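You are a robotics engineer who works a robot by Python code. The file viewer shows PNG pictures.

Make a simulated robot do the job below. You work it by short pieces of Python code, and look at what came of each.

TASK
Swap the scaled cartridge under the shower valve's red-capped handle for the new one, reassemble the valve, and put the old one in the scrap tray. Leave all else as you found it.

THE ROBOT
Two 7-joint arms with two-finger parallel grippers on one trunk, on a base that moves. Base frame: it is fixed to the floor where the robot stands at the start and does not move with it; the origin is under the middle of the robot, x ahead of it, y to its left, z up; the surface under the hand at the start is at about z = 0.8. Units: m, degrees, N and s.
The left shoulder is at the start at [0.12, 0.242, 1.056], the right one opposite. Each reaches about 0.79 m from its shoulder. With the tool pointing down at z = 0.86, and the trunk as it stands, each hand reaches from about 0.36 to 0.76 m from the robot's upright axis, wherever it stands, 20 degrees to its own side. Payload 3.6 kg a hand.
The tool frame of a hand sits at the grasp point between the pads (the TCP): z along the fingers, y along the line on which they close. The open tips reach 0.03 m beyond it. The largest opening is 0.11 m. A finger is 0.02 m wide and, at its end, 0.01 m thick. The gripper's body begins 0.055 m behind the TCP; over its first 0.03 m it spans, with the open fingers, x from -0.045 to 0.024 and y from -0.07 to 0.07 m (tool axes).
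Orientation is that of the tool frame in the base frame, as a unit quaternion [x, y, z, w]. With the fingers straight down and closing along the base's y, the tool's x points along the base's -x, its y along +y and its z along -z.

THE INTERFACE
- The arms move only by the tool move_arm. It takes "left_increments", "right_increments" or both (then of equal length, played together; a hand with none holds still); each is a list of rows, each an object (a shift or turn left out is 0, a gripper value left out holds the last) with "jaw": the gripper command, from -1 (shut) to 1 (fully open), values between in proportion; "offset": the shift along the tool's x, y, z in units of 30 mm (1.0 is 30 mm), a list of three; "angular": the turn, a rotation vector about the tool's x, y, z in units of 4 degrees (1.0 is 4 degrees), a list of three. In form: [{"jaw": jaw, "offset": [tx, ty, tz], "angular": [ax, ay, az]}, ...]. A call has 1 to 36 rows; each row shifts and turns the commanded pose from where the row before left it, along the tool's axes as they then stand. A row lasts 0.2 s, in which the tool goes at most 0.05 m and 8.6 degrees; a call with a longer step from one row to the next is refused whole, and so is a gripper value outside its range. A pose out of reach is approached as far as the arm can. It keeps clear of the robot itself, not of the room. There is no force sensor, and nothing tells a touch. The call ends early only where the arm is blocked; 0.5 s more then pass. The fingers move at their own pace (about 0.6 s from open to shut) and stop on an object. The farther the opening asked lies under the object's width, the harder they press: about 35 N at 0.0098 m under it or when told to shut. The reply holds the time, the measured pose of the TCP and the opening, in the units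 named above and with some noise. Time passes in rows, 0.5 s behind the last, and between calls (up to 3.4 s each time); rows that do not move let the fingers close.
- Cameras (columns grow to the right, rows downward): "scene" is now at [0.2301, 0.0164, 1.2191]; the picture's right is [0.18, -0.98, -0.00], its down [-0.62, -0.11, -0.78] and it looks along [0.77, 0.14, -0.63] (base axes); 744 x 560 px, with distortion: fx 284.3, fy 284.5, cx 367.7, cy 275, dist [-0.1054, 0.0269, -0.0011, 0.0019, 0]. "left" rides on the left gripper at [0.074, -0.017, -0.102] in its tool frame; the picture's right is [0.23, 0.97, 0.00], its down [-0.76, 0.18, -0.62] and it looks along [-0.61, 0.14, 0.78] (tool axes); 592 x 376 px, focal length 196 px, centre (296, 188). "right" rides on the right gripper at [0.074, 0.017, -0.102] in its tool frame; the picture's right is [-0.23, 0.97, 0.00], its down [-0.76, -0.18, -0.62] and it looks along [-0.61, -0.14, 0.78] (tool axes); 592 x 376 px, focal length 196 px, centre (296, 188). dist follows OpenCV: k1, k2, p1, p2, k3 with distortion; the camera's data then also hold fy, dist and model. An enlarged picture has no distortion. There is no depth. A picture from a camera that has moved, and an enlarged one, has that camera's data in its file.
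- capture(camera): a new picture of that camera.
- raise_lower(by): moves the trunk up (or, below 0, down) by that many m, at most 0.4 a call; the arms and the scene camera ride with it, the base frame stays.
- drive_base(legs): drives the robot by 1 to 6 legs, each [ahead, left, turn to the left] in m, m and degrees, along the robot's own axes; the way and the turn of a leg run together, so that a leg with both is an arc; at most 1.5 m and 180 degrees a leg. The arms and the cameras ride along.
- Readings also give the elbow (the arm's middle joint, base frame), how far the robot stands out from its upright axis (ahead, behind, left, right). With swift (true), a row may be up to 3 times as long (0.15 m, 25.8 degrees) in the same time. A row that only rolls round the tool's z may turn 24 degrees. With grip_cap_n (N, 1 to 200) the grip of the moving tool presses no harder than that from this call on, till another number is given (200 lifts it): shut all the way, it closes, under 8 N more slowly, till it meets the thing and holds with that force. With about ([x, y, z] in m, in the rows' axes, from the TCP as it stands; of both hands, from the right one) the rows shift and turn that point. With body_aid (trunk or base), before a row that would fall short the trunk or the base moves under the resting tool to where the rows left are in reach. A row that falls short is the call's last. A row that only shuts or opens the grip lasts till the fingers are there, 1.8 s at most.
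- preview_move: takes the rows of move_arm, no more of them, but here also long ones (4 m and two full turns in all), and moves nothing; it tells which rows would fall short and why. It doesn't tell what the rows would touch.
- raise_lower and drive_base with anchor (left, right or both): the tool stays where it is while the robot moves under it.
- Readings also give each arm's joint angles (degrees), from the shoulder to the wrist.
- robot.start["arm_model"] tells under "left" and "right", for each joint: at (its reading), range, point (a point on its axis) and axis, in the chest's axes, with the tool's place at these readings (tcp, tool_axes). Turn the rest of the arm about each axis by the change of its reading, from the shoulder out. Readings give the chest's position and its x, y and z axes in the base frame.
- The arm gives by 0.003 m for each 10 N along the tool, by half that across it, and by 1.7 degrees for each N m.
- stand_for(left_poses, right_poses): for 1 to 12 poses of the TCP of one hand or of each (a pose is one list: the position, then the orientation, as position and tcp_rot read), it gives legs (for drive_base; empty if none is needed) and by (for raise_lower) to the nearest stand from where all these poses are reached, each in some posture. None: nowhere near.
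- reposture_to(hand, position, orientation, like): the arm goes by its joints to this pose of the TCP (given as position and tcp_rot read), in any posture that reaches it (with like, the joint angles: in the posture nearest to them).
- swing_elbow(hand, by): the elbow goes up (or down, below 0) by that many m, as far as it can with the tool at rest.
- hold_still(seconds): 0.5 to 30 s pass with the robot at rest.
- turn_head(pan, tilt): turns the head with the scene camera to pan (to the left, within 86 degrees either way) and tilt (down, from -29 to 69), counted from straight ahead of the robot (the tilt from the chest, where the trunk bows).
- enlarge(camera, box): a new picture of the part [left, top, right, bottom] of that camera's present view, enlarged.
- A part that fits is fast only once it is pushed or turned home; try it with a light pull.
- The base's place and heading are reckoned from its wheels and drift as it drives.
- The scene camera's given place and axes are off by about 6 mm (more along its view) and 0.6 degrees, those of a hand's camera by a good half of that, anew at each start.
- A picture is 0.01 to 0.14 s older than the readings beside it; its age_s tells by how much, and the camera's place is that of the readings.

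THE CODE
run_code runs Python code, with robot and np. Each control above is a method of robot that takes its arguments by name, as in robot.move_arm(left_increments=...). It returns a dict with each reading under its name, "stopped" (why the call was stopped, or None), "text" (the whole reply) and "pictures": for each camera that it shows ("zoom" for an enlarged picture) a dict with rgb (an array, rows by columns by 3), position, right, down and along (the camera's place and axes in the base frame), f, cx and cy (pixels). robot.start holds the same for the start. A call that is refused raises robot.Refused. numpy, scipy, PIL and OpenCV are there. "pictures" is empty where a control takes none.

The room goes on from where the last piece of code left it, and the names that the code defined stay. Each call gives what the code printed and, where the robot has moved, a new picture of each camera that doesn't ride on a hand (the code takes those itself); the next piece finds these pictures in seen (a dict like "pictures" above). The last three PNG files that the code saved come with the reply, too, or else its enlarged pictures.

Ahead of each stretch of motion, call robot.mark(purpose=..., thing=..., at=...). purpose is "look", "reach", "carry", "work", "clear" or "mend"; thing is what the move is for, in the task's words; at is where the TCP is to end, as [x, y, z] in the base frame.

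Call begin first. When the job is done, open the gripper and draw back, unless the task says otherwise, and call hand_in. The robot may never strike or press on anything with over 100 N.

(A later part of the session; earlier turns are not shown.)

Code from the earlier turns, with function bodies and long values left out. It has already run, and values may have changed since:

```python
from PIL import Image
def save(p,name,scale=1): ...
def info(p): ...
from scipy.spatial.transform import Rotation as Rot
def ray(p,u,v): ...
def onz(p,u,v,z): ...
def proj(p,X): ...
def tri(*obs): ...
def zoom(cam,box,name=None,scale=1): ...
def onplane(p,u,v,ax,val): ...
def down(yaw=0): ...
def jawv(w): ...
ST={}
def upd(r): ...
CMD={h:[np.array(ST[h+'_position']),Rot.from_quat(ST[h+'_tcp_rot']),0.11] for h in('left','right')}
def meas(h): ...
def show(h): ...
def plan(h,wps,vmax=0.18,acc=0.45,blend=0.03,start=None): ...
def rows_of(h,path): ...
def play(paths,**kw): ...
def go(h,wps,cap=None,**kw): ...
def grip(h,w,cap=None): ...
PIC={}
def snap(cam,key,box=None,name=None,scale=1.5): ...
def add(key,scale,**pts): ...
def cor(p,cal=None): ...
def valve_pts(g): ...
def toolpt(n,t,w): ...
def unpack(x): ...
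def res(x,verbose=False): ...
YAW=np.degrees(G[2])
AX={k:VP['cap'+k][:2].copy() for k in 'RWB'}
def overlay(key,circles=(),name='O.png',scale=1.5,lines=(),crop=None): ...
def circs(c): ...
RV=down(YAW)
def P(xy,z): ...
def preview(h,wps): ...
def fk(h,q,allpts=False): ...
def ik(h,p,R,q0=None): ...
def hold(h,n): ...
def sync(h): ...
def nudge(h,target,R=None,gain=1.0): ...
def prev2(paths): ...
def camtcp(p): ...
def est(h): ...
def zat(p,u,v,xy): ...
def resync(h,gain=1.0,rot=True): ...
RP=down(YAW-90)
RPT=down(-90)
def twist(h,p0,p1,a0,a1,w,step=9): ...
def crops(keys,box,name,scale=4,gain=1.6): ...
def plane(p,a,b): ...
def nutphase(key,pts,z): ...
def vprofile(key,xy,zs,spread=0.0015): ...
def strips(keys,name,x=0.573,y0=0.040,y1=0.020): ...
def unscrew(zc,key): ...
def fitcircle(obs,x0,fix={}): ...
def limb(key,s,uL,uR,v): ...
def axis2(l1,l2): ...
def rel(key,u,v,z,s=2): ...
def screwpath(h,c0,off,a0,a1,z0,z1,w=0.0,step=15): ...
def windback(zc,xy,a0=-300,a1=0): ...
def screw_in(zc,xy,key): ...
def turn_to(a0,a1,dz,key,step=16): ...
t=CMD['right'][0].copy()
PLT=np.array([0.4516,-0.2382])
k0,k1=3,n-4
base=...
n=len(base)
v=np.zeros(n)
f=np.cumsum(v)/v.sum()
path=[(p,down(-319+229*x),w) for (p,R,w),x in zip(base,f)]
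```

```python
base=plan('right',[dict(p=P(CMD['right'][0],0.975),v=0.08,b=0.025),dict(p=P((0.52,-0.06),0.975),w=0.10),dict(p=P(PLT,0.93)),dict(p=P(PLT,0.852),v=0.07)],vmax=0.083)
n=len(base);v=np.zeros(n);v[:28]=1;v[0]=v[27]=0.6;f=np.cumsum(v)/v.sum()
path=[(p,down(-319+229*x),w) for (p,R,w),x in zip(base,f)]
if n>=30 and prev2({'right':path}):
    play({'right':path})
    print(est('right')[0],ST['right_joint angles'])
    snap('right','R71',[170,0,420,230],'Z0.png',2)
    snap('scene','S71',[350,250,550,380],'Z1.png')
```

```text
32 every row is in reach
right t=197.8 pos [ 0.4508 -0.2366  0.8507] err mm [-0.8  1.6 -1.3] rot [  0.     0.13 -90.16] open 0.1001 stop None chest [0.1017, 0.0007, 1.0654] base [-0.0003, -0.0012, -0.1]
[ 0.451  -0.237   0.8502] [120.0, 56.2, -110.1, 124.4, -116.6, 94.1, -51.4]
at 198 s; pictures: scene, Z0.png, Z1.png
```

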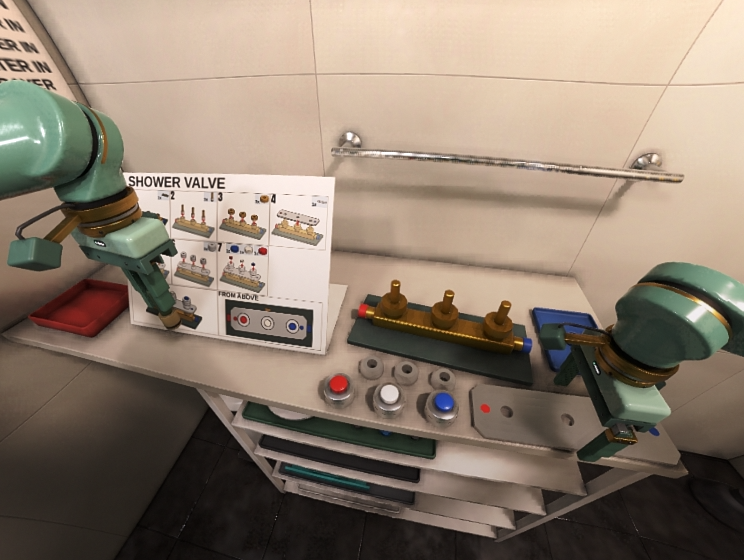

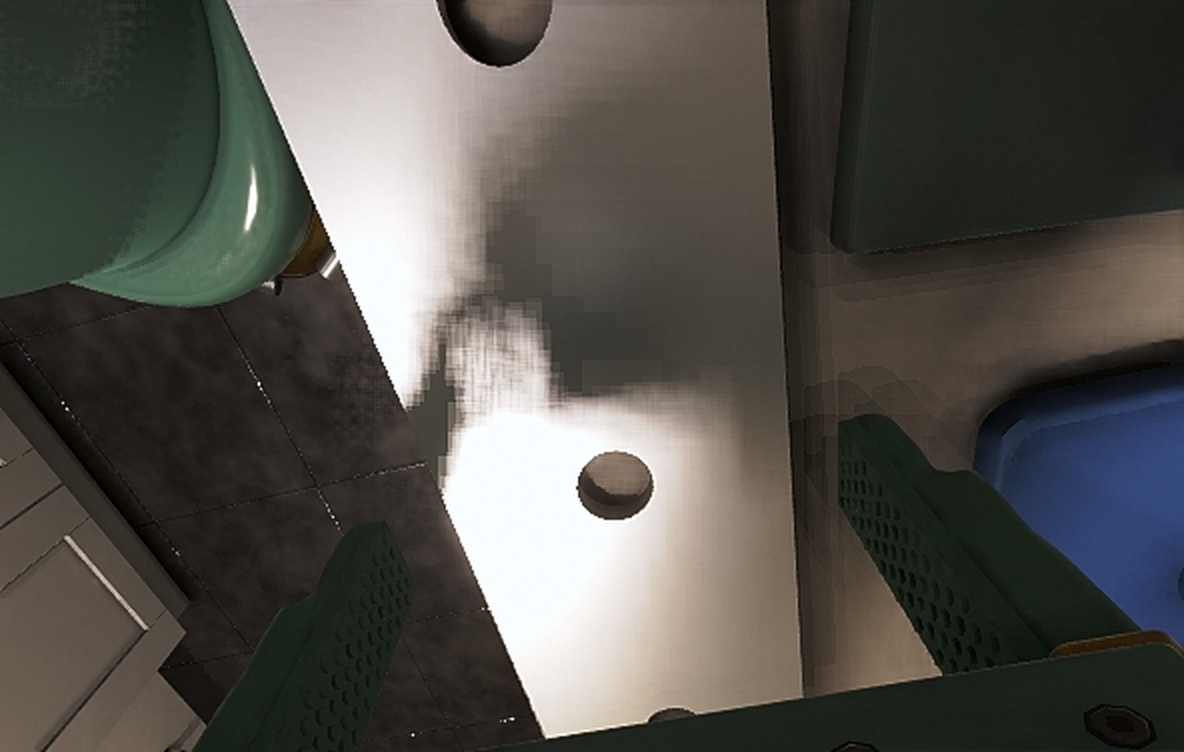

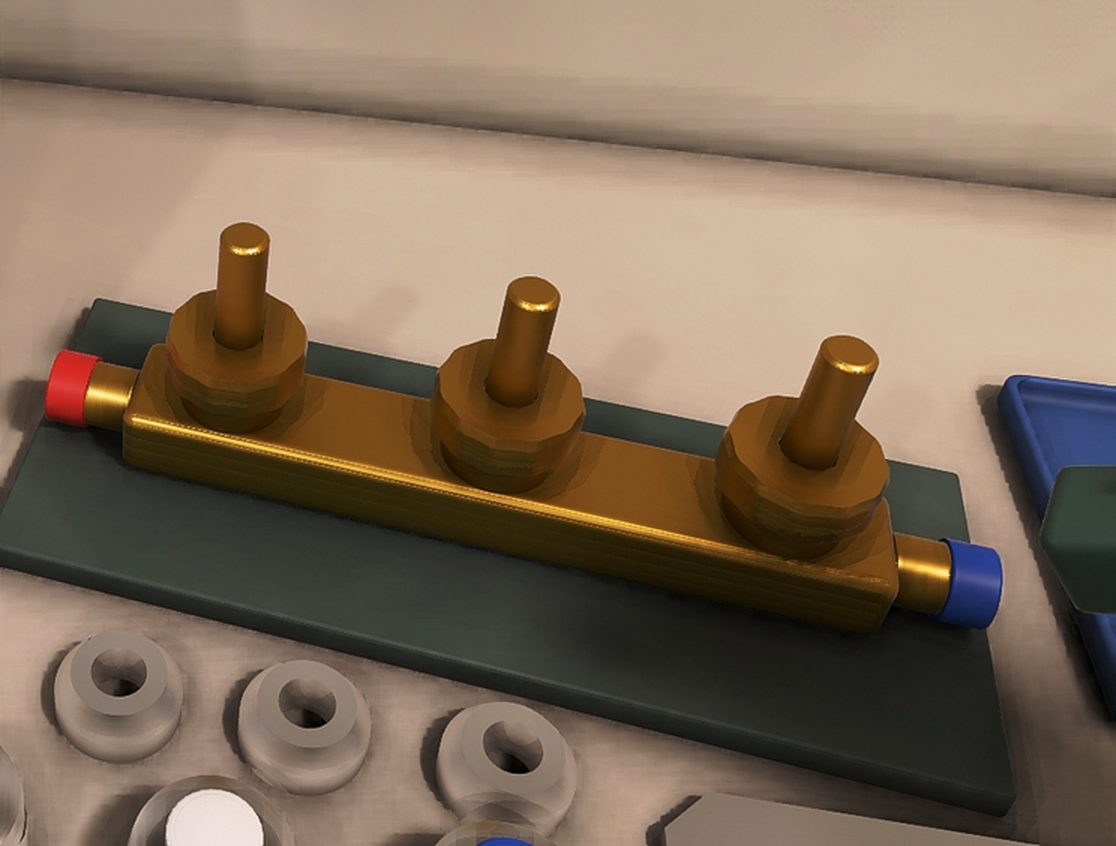

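```python
for n,uv in dict(R=(245,236),W=(534,292),B=(850,351)).items(): print(n,onz(cor(PIC['S71']),uv[0]/1.5,uv[1]/1.5,0.912)[:2],AX[n])
print('before',onz(cor(PIC['S22']),243/1.5,280/1.5,0.912)[:2],onz(cor(PIC['S22']),860/1.5,396/1.5,0.912)[:2])
d=rel('R71',615,485,0.809);print(d*1000)
e=est('right')[0]
t=CMD['right'][0]+np.r_[d+[0,0.0003],0.8318-e[2]]
go('right',[dict(p=t,R=RPT,v=0.035)])
print(est('right')[0]);snap('right','R72',[170,0,420,230],'Z0.png',2)
```

```text
R [0.597 0.042] [0.5964 0.0425]
W [ 0.5867 -0.0476] [ 0.586  -0.0472]
B [ 0.5775 -0.1373] [ 0.5762 -0.1369]
before [0.597  0.0427] [ 0.5776 -0.1368]
[1.1195 0.5199]
right t=198.7 pos [ 0.4517 -0.2371  0.8319] err mm [-1.   0.3 -1.7] rot [  0.13   0.13 -90.16] open 0.1001 stop None chest [0.1017, 0.0008, 1.0654] base [-0.0003, -0.0012, -0.1]
[ 0.4519 -0.2368  0.8319]
at 199 s; pictures: scene, Z0.png
```

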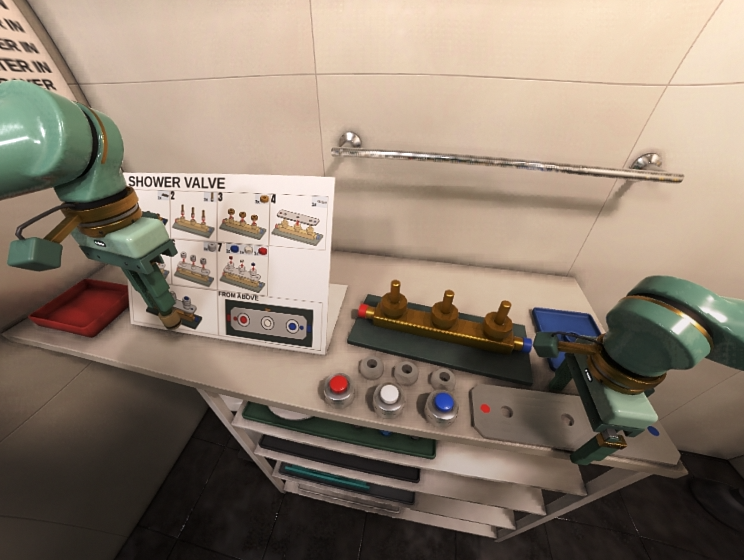

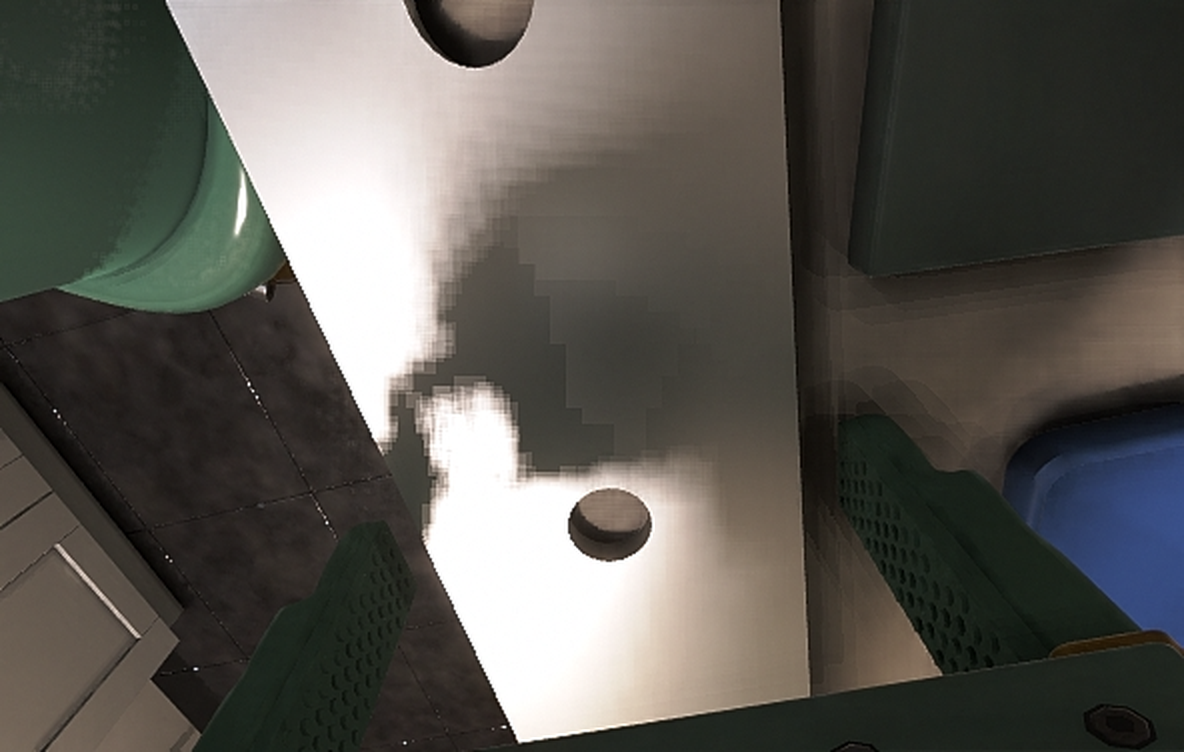

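```python
t=CMD['right'][0]+[0,-0.0008,-0.0004]
play({'right':[(t,RPT,0.10),(t,RPT,0.0)]},grip_cap_n=45)
print(est('right')[0]);snap('right','R73',[170,0,420,230])
assert 0.08<ST['right_opening']<0.089
robot.mark(purpose='carry',thing='cover plate',at=P(AX['W'],0.902).tolist())
resync('right',0.7)
W=np.array([0.5862,-0.0468])
go('right',[dict(p=P(CMD['right'][0],0.85),R=RPT,v=0.05,b=0.003),dict(p=P(CMD['right'][0],0.92),v=0.12),dict(p=P((0.49,-0.15),0.972),R=down(-93),v=0.15),dict(p=P(W,0.972),R=RP,b=0.012,v=0.15),dict(p=P(W,0.948),v=0.035)],acc=0.35)
e=est('right');print(e[0],(e[1]*RP.inv()).as_rotvec(degrees=True))
snap('right','R74',[170,0,420,230],'Z0.png',2)
snap('scene','S74',[350,230,550,380],'Z1.png')
```

```text
right t=199.8 pos [ 0.4528 -0.2383  0.8313] err mm [ 0.1 -0.1 -1.9] rot [  0.13   0.13 -90.16] open 0.0833 stop None chest [0.1016, 0.0008, 1.0655] base [-0.0003, -0.0012, -0.1]
[ 0.4524 -0.2374  0.8317]
right t=203.7 pos [ 0.5856 -0.0466  0.9483] err mm [-0.6  0.2  0.3] rot [  0.13  -0.13 -96.16] open 0.0833 stop None chest [0.1006, 0.0007, 1.0675] base [-0.0003, -0.0012, -0.1]
[ 0.5857 -0.046   0.9475] [-0.0033 -0.1847  0.1878]
at 204 s; pictures: scene, Z0.png, Z1.png
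```

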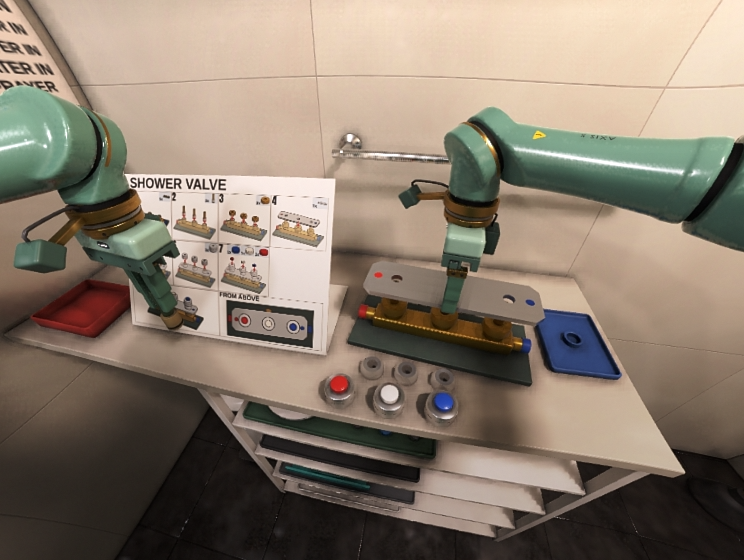

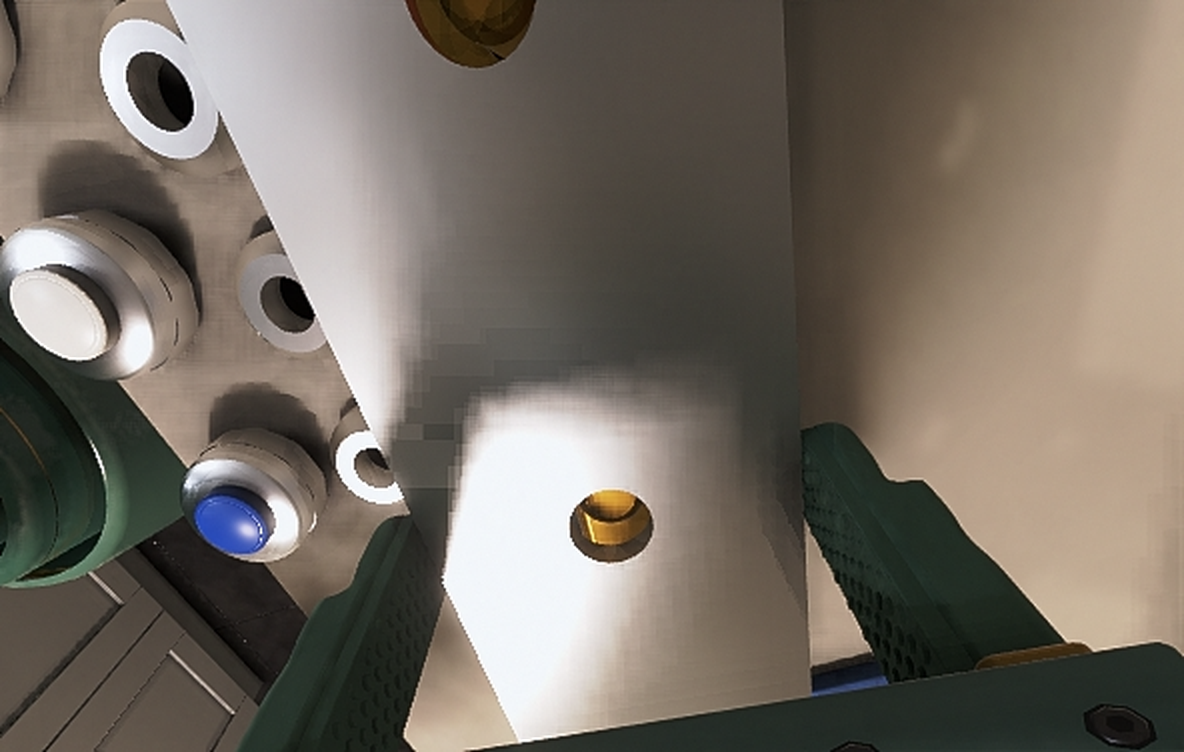

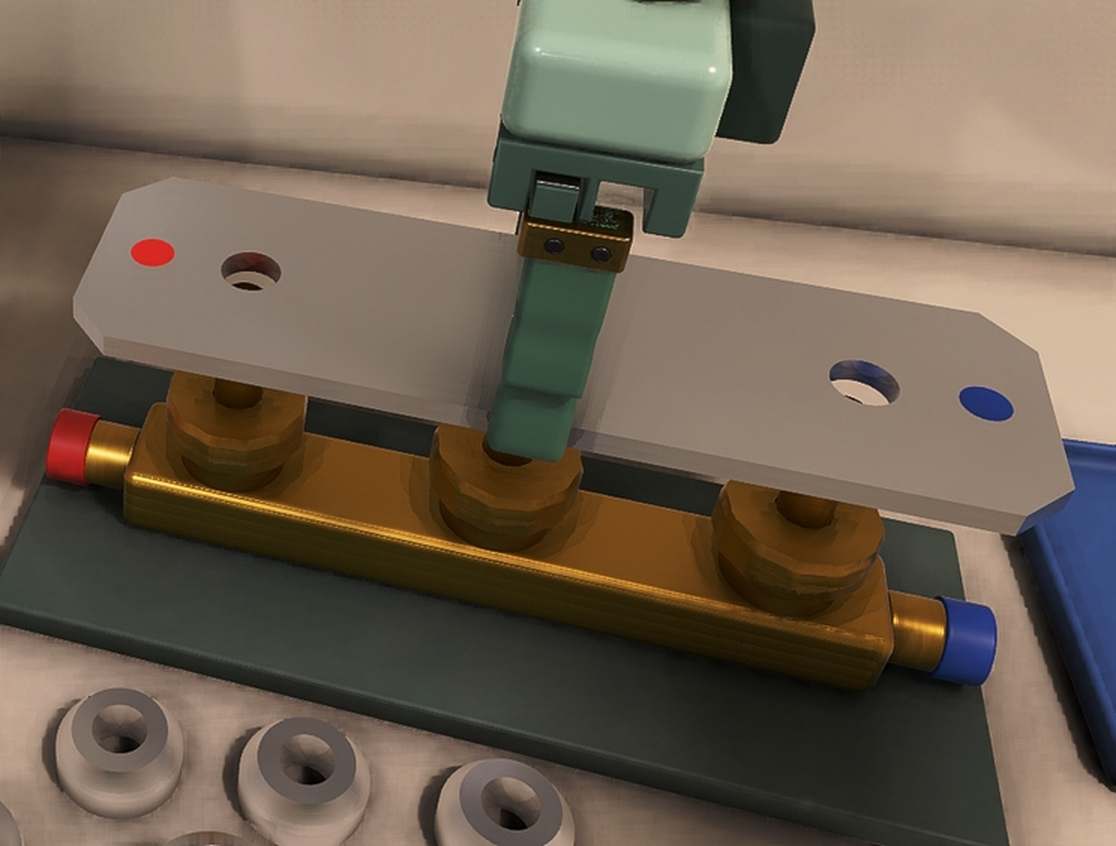

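```python
zt=0.9478-0.0228
p=cor(PIC['S74'])
print('scene holes',onz(p,251/1.5,272/1.5,zt)[:2],onz(p,864/1.5,383/1.5,zt)[:2],' stems 0.597 0.042 / 0.5775 -0.1373')
print('mid hole',onz(cor(PIC['R74']),611/2,525/2,zt)[:2])
snap('right','R75',[270,140,330,185],'Z0.png',2)
snap('right','R76',[235,0,305,45],'Z1.png',2)
h=onz(cor(PIC['R74']),611/2,525/2,zt)[:2];u=Rot.from_euler('z',YAW+0.1,degrees=True).apply([0,0.09,0])[:2]
overlay('R75',[(h,zt,0.009),(h,0.9105,0.0078),(h,0.912,0.0063)],'Z0.png',2)
overlay('R76',[(h+u,zt,0.009),(h+u,0.9105,0.0078),(h+u,0.912,0.0063)],'Z1.png',2)
```

```text
scene holes [0.5935 0.0406] [ 0.5757 -0.138 ]  stems 0.597 0.042 / 0.5775 -0.1373
mid hole [ 0.5859 -0.0446]
at 204 s; pictures: Z0.png, Z1.png
```

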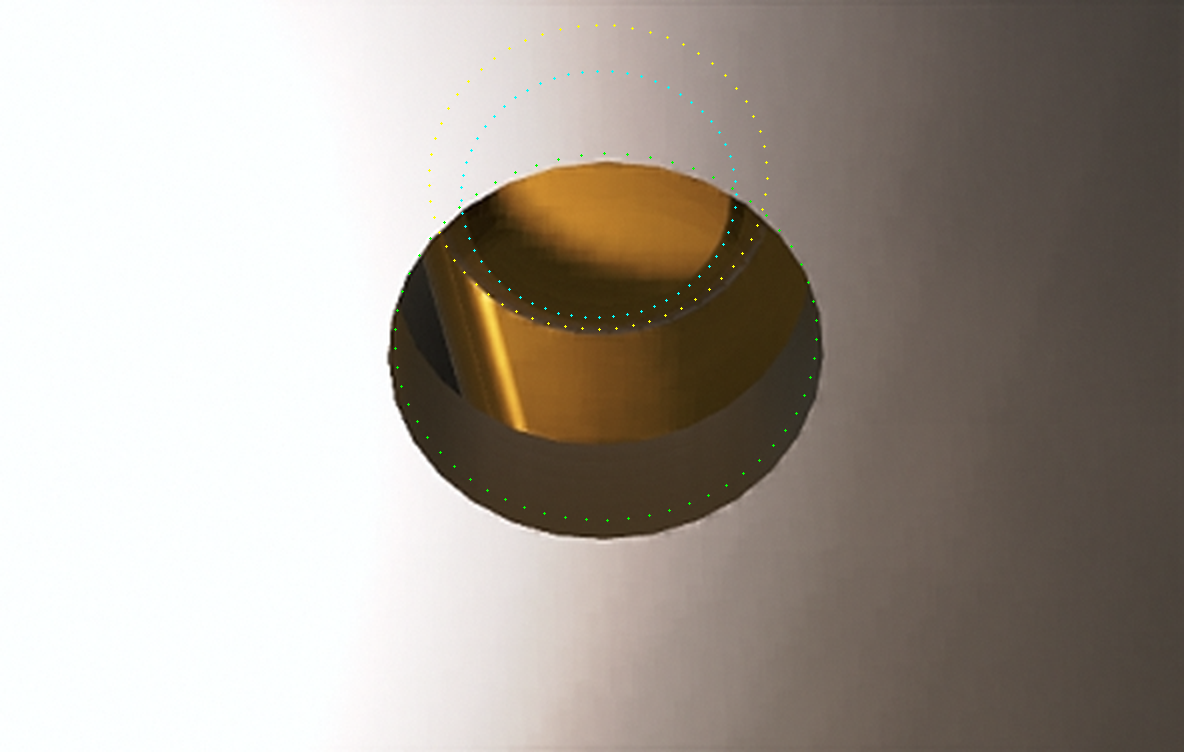

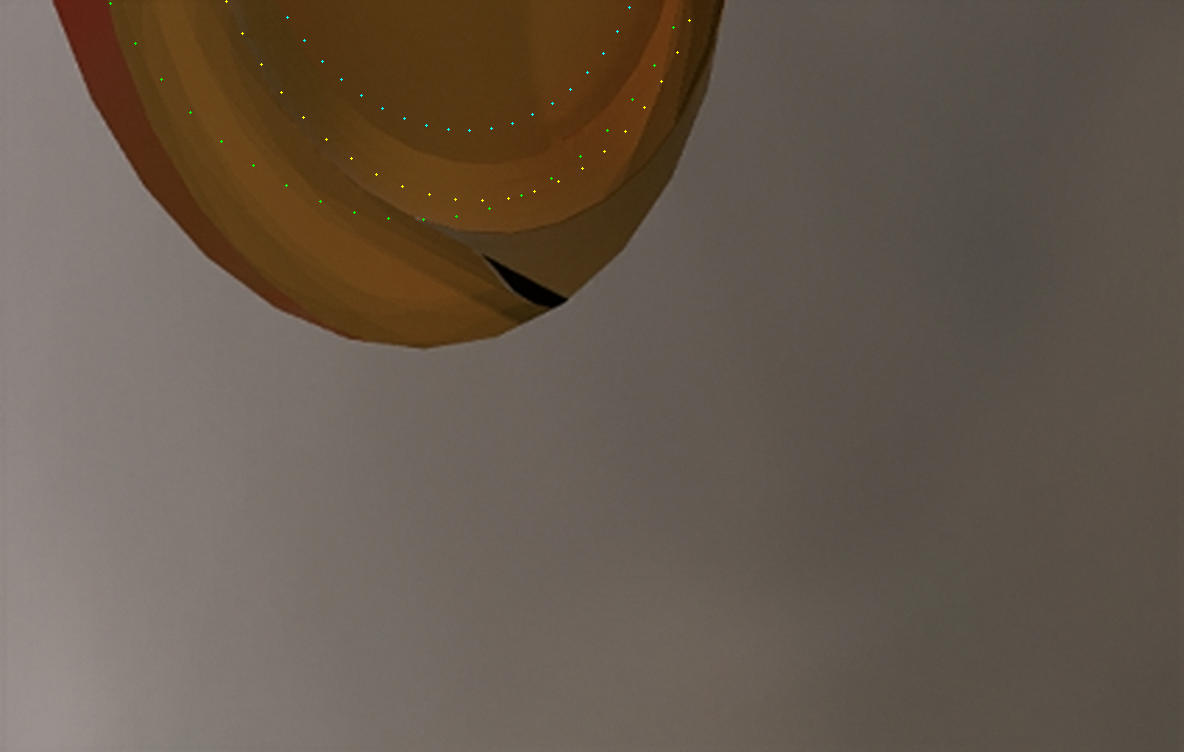

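```python
print(CMD['right'][0], CMD['right'][2], est('right'))
snap('right','t1',[150,0,450,190],'a.png',2)
snap('scene','t2',[350,230,470,320],'b.png',1)
```

```text
[ 0.5862 -0.0468  0.948 ] 0.0 (array([ 0.5857, -0.046 ,  0.9475]), Rotation.from_matrix(array([[ 0.106 ,  0.9944,  0.0032],
                            [ 0.9944, -0.106 , -0.0001],
                            [ 0.0003,  0.0032, -1.    ]])))
at 204 s; pictures: a.png, b.png
```

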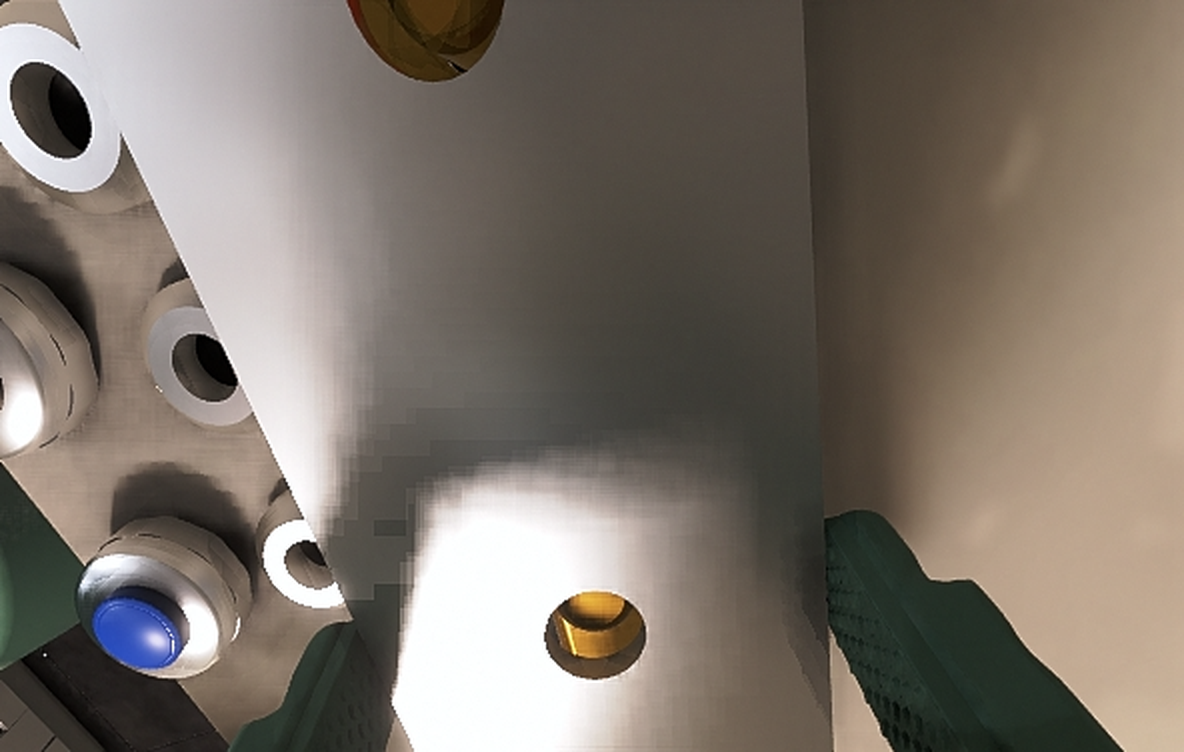

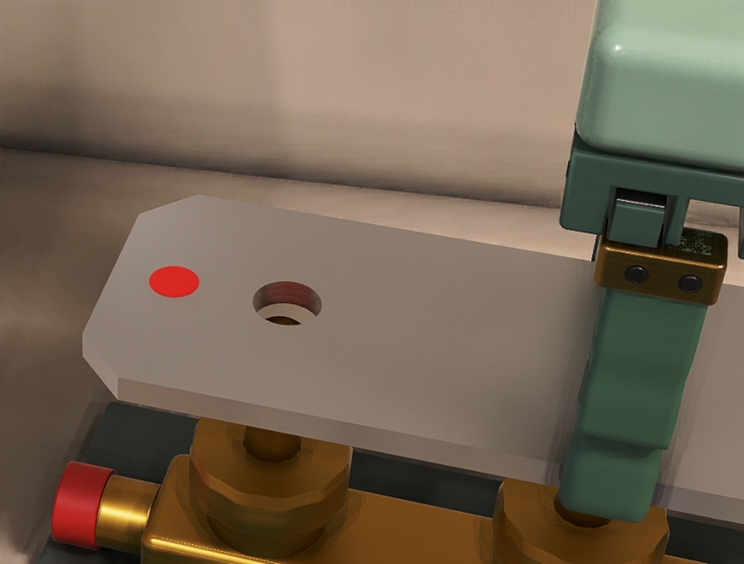

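```python
robot.mark(purpose='carry',thing='cover plate',at=[0.5866,-0.0467,0.9018])
p0=CMD['right'][0].copy();R0=CMD['right'][1]
R1=Rot.from_euler('z',-0.2,degrees=True)*R0
p1=p0+np.array([0.0007,0.0002,0])
go('right',[dict(p=[p1[0],p1[1],0.9450],R=R1,v=0.015,b=0.001),dict(p=[p1[0],p1[1],0.9340],v=0.015)])
print(est('right')[0],CMD['right'][0])
snap('right','t1',[150,0,450,190],'a.png',2)
snap('scene','t2',[350,230,550,380],'b.png',1.3)
```

```text
right t=205.2 pos [ 0.5871 -0.0477  0.9353] err mm [ 0.2 -1.1  1.3] rot [  0.26  -0.13 -96.49] open 0.0833 stop None chest [0.1005, 0.0007, 1.0675] base [-0.0003, -0.0012, -0.1]
[ 0.5869 -0.0469  0.9347] [ 0.5869 -0.0466  0.934 ]
at 205 s; pictures: scene, a.png, b.png
```

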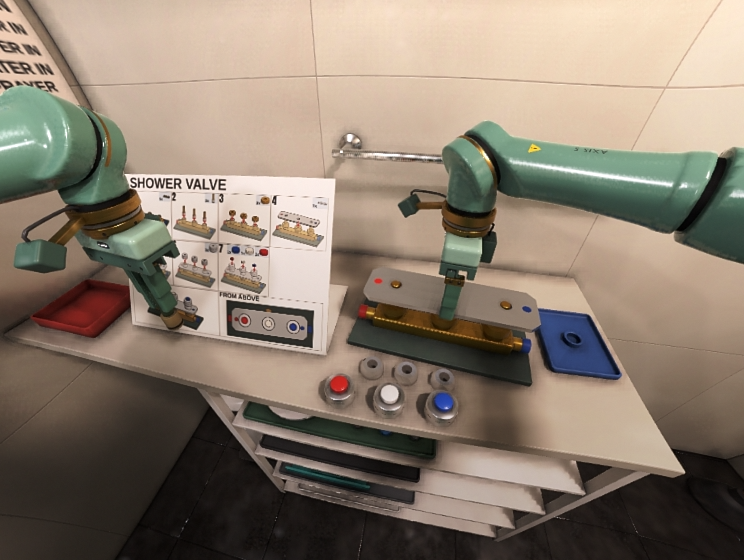

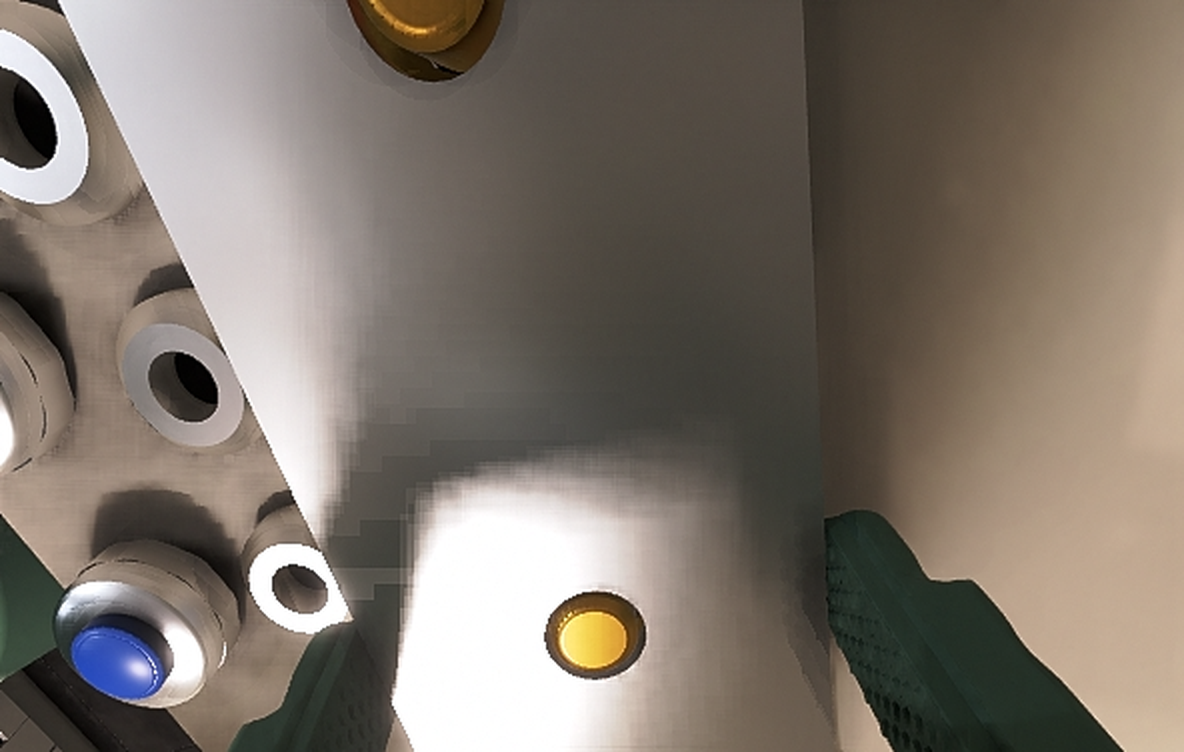

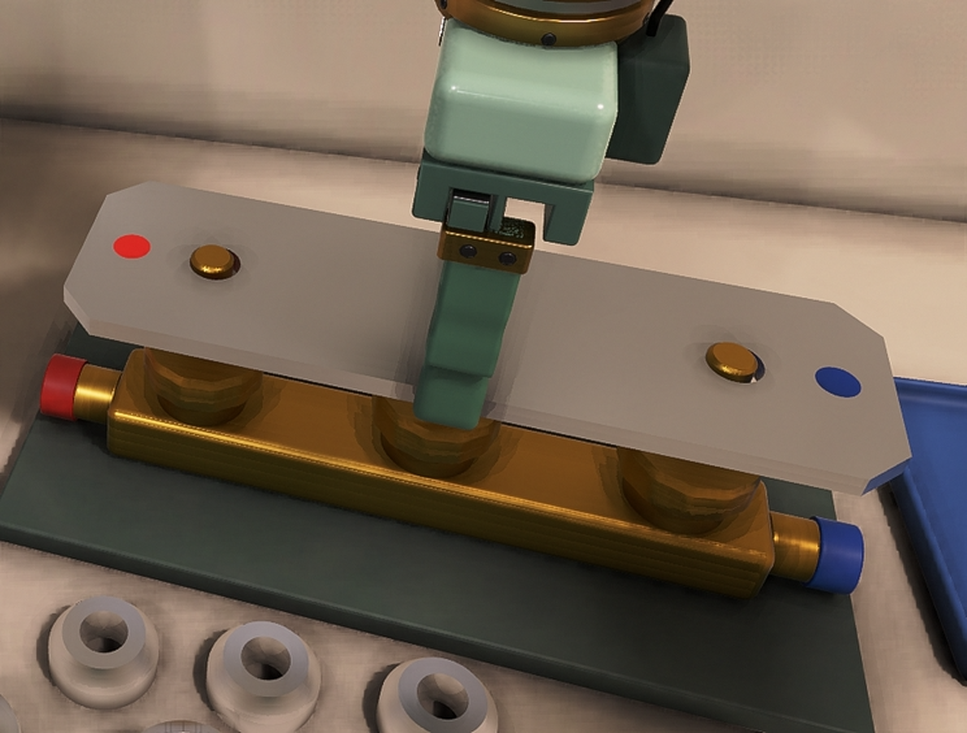

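```python
p0=CMD['right'][0].copy()
go('right',[dict(p=[p0[0]-0.0002,p0[1]+0.0002,0.908],v=0.04,b=0.002),dict(p=[p0[0]-0.0002,p0[1]+0.0002,0.9012],v=0.015)])
print(est('right')[0],CMD['right'][0])
snap('right','t1',[150,0,450,190],'a.png',1.5)
snap('scene','t2',[350,230,550,380],'b.png',1.3)
```

```text
right t=206.6 pos [ 0.5867 -0.0483  0.9012] err mm [-0.  -1.9  0. ] rot [  0.26   0.   -96.49] open 0.0833 stop None chest [0.1035, -0.0008, 1.0611] base [-0.0003, -0.0012, -0.1]
[ 0.5871 -0.0478  0.9017] [ 0.5867 -0.0464  0.9012]
at 207 s; pictures: scene, a.png, b.png
```

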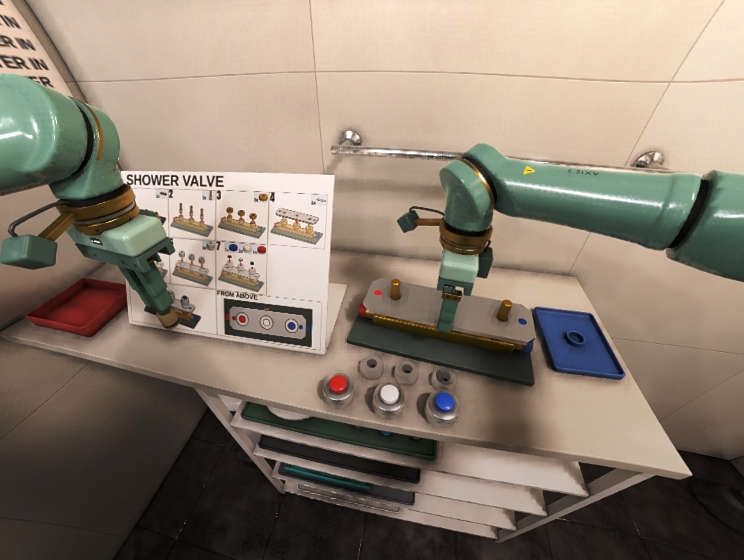

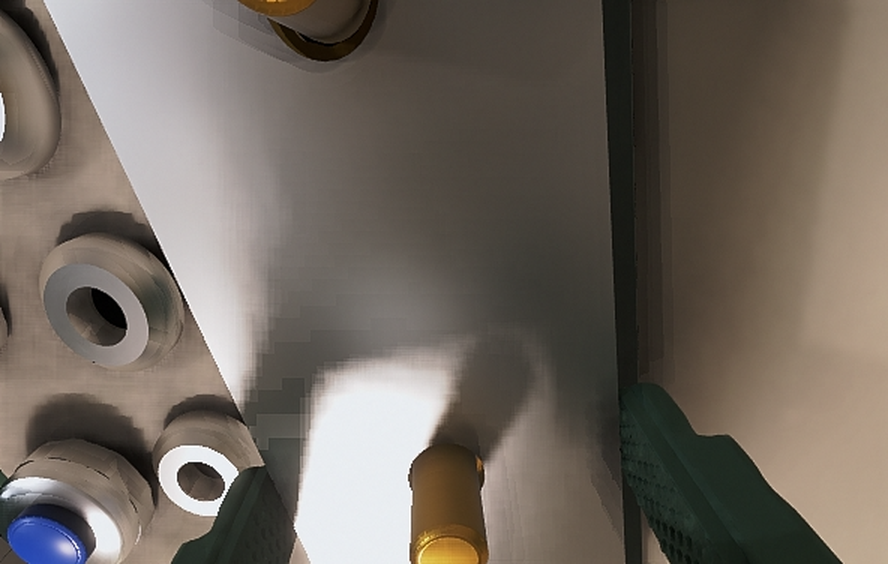

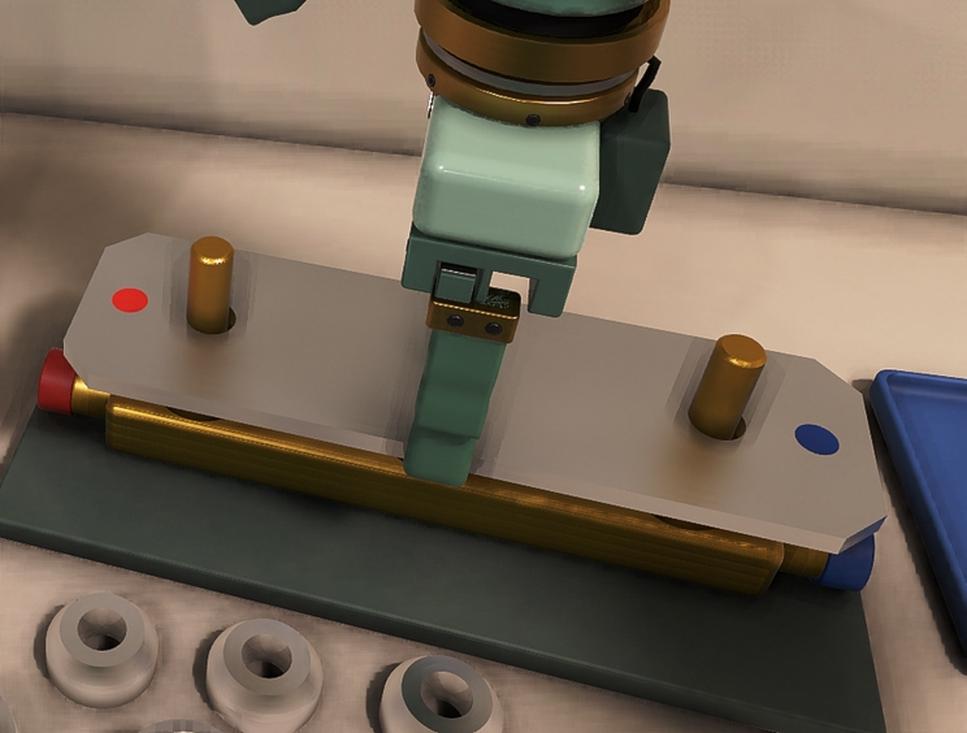

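```python
save(PIC['S24'],'a.png',1.3); save(PIC['R24'],'b.png',1.5)
Image.fromarray(PIC['S22']['rgb']).save('c.png')
```

```text
at 207 s; pictures: a.png, b.png, c.png
```

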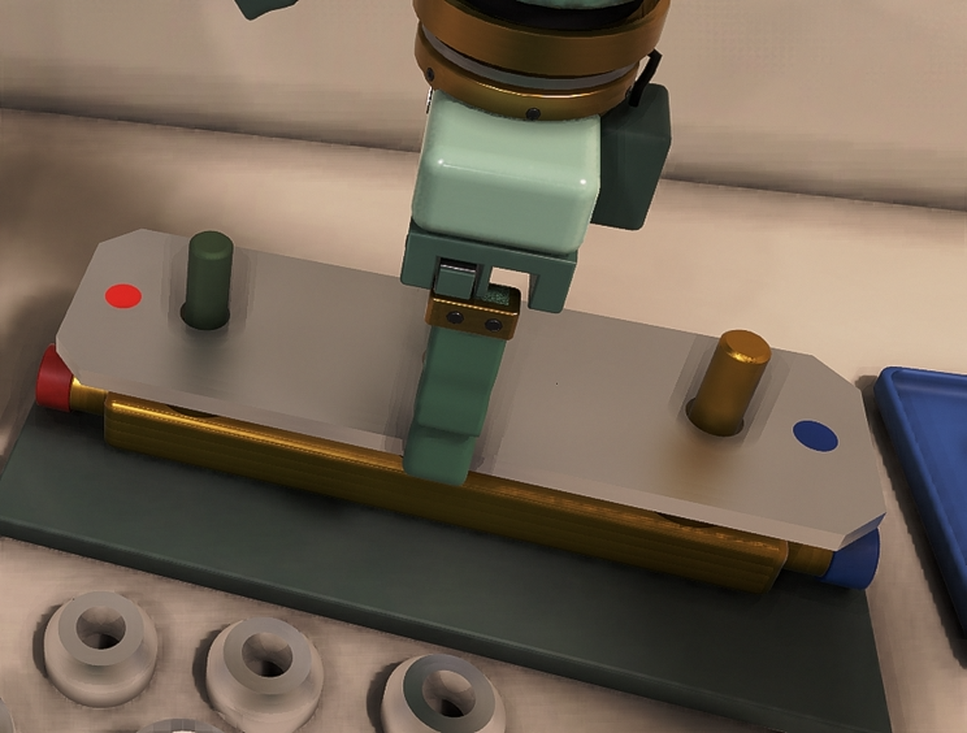

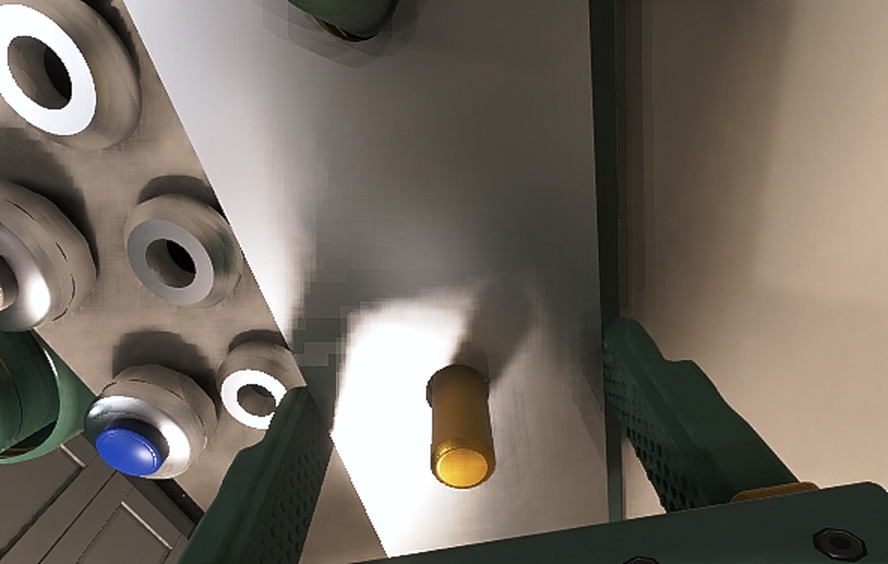

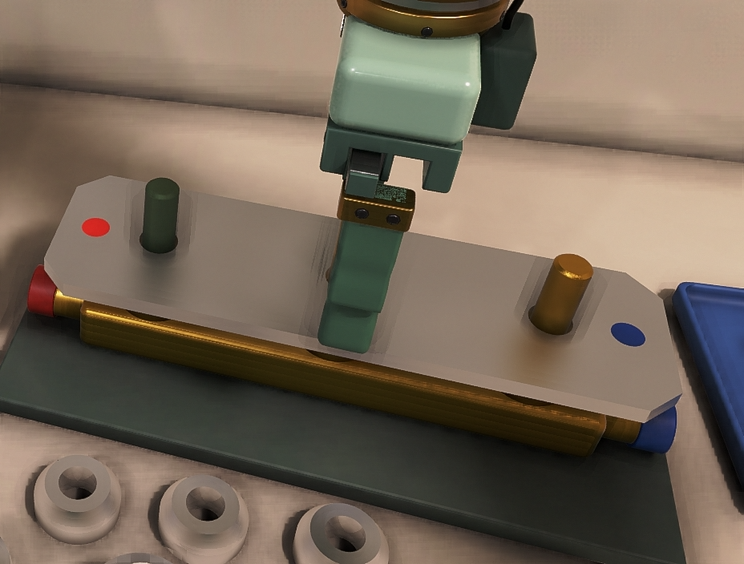

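```python
p0=CMD['right'][0].copy()
go('right',[dict(p=p0+np.array([-0.0003,0.0015,0]),v=0.012)])
snap('scene','S80',[350,230,550,380],'b.png',1.3)
robot.mark(purpose='clear',thing='cover plate',at=[0.586,-0.047,0.955])
grip('right',0.102)
snap('scene','S81',[350,230,550,380],'c.png',1.3)
print(est('right')[0])
```

```text
right t=207.2 pos [ 0.5868 -0.0458  0.903 ] err mm [ 0.4 -0.9  1.8] rot [  0.13   0.   -96.49] open 0.0833 stop None chest [0.1034, -0.0009, 1.0611] base [-0.0003, -0.0012, -0.1]
right t=207.7 pos [ 0.586  -0.0464  0.9013] err mm [-0.4 -1.5  0.1] rot [  0.13   0.   -96.49] open 0.1015 stop None chest [0.1034, -0.0008, 1.061] base [-0.0003, -0.0012, -0.1]
[ 0.5858 -0.0457  0.901 ]
at 208 s; pictures: scene, b.png, c.png
```

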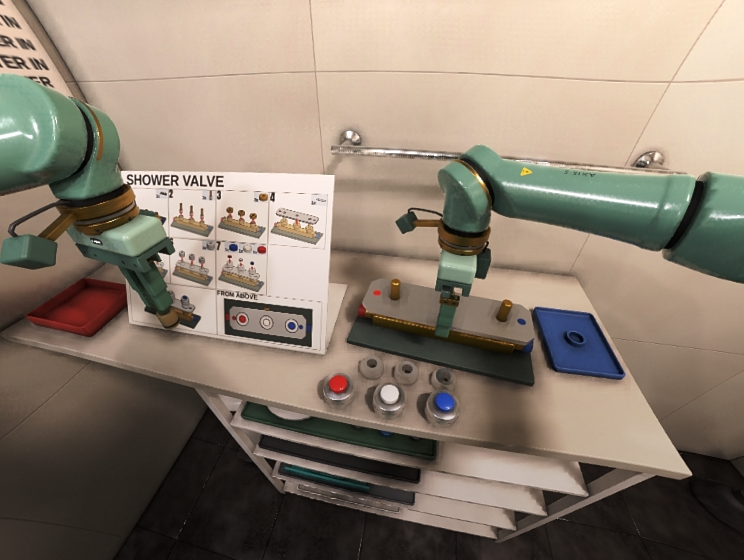

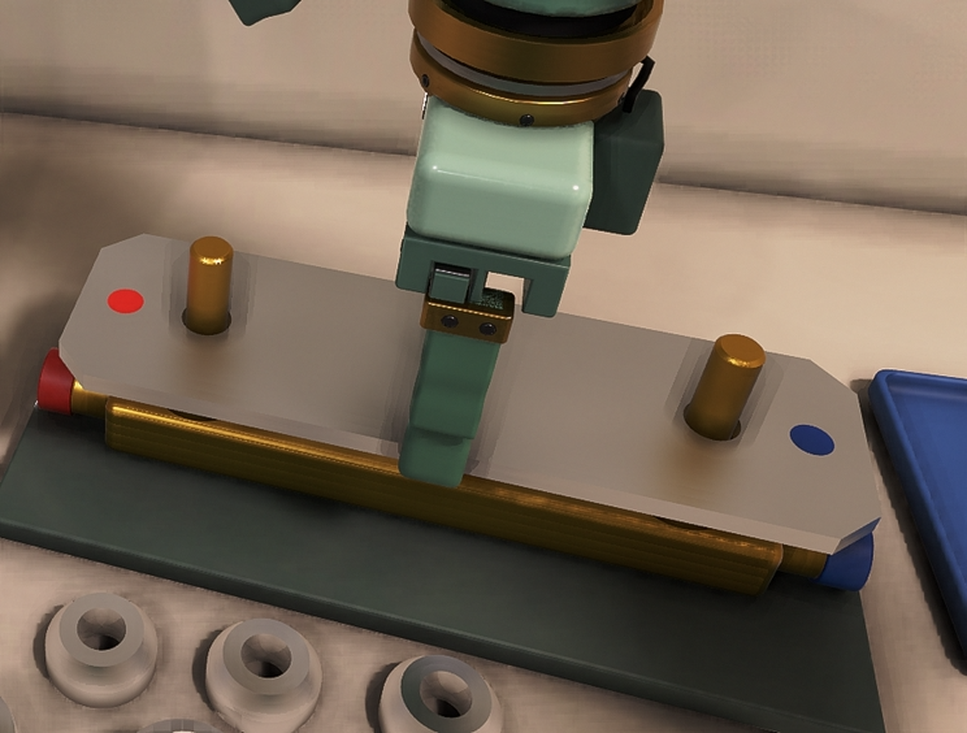

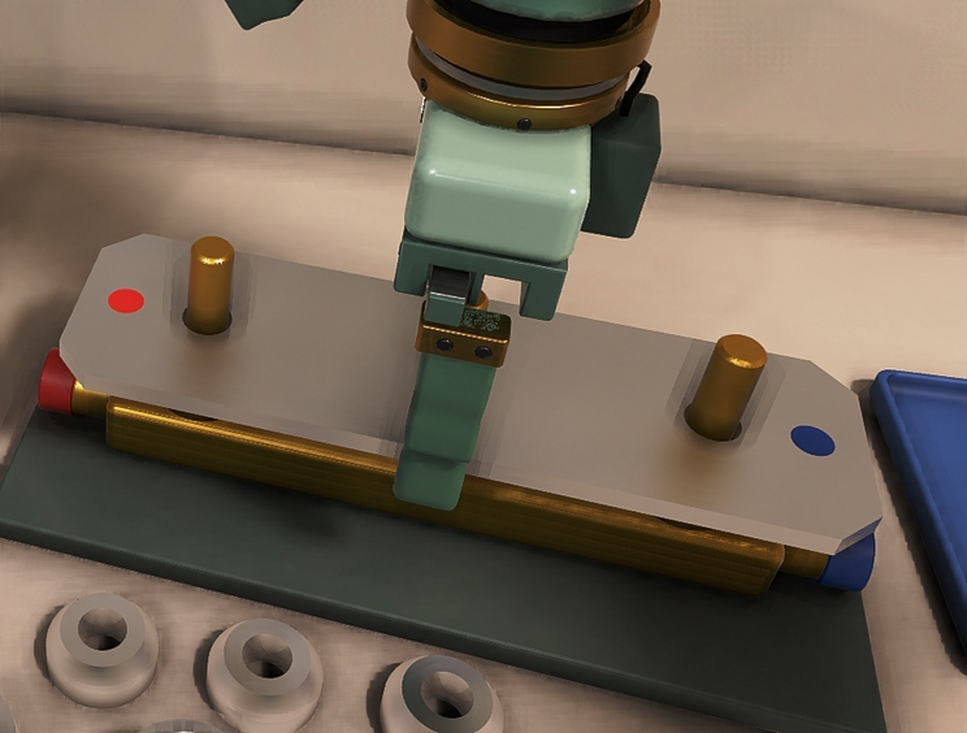

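```python
resync('right',1.0)
p0=CMD['right'][0].copy()
SL={'R':np.array([0.4942,0.0644]),'W':np.array([0.4941,0.0064]),'B':np.array([0.4900,-0.0543])}
path=plan('right',[dict(p=[p0[0],p0[1],0.958],b=0.012,v=0.12),
                   dict(p=[0.56,-0.018,0.960],R=down(YAW-65),w=0.102,b=0.02,v=0.2),
                   dict(p=P(SL['R'],0.925),R=RV,w=0.05,b=0.02,v=0.2),
                   dict(p=P(SL['R'],0.862),v=0.12)])
for q in path: print(np.round(q[0],4),q[2])
print(prev2({'right':path}))
snap('scene','t2',[350,330,470,420])
overlay('t2',[(SL[k],0.819,0.0088) for k in SL],'a.png',1.3)
```

```text
[ 0.5858 -0.0457  0.9123] 0.102
[ 0.5858 -0.0457  0.9357] 0.102
[ 0.5851 -0.0449  0.9558] 0.102
[ 0.5793 -0.0387  0.9585] 0.102
[ 0.5719 -0.0308  0.9591] 0.102
[ 0.5645 -0.0229  0.9596] 0.102
[ 0.5572 -0.0145  0.9585] 0.05
[ 0.5499 -0.0053  0.9546] 0.05
[0.5426 0.0038 0.9507] 0.05
[0.5353 0.0129 0.9469] 0.05
[0.528  0.0221 0.943 ] 0.05
[0.5207 0.0312 0.9391] 0.05
[0.5134 0.0404 0.9352] 0.05
[0.5061 0.0495 0.9313] 0.05
[0.4988 0.0586 0.9275] 0.05
[0.4947 0.0637 0.9177] 0.05
[0.4942 0.0644 0.8966] 0.05
[0.4942 0.0644 0.8732] 0.05
[0.4942 0.0644 0.862 ] 0.05
19 every row is in reach
True
at 208 s; pictures: scene, a.png
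```

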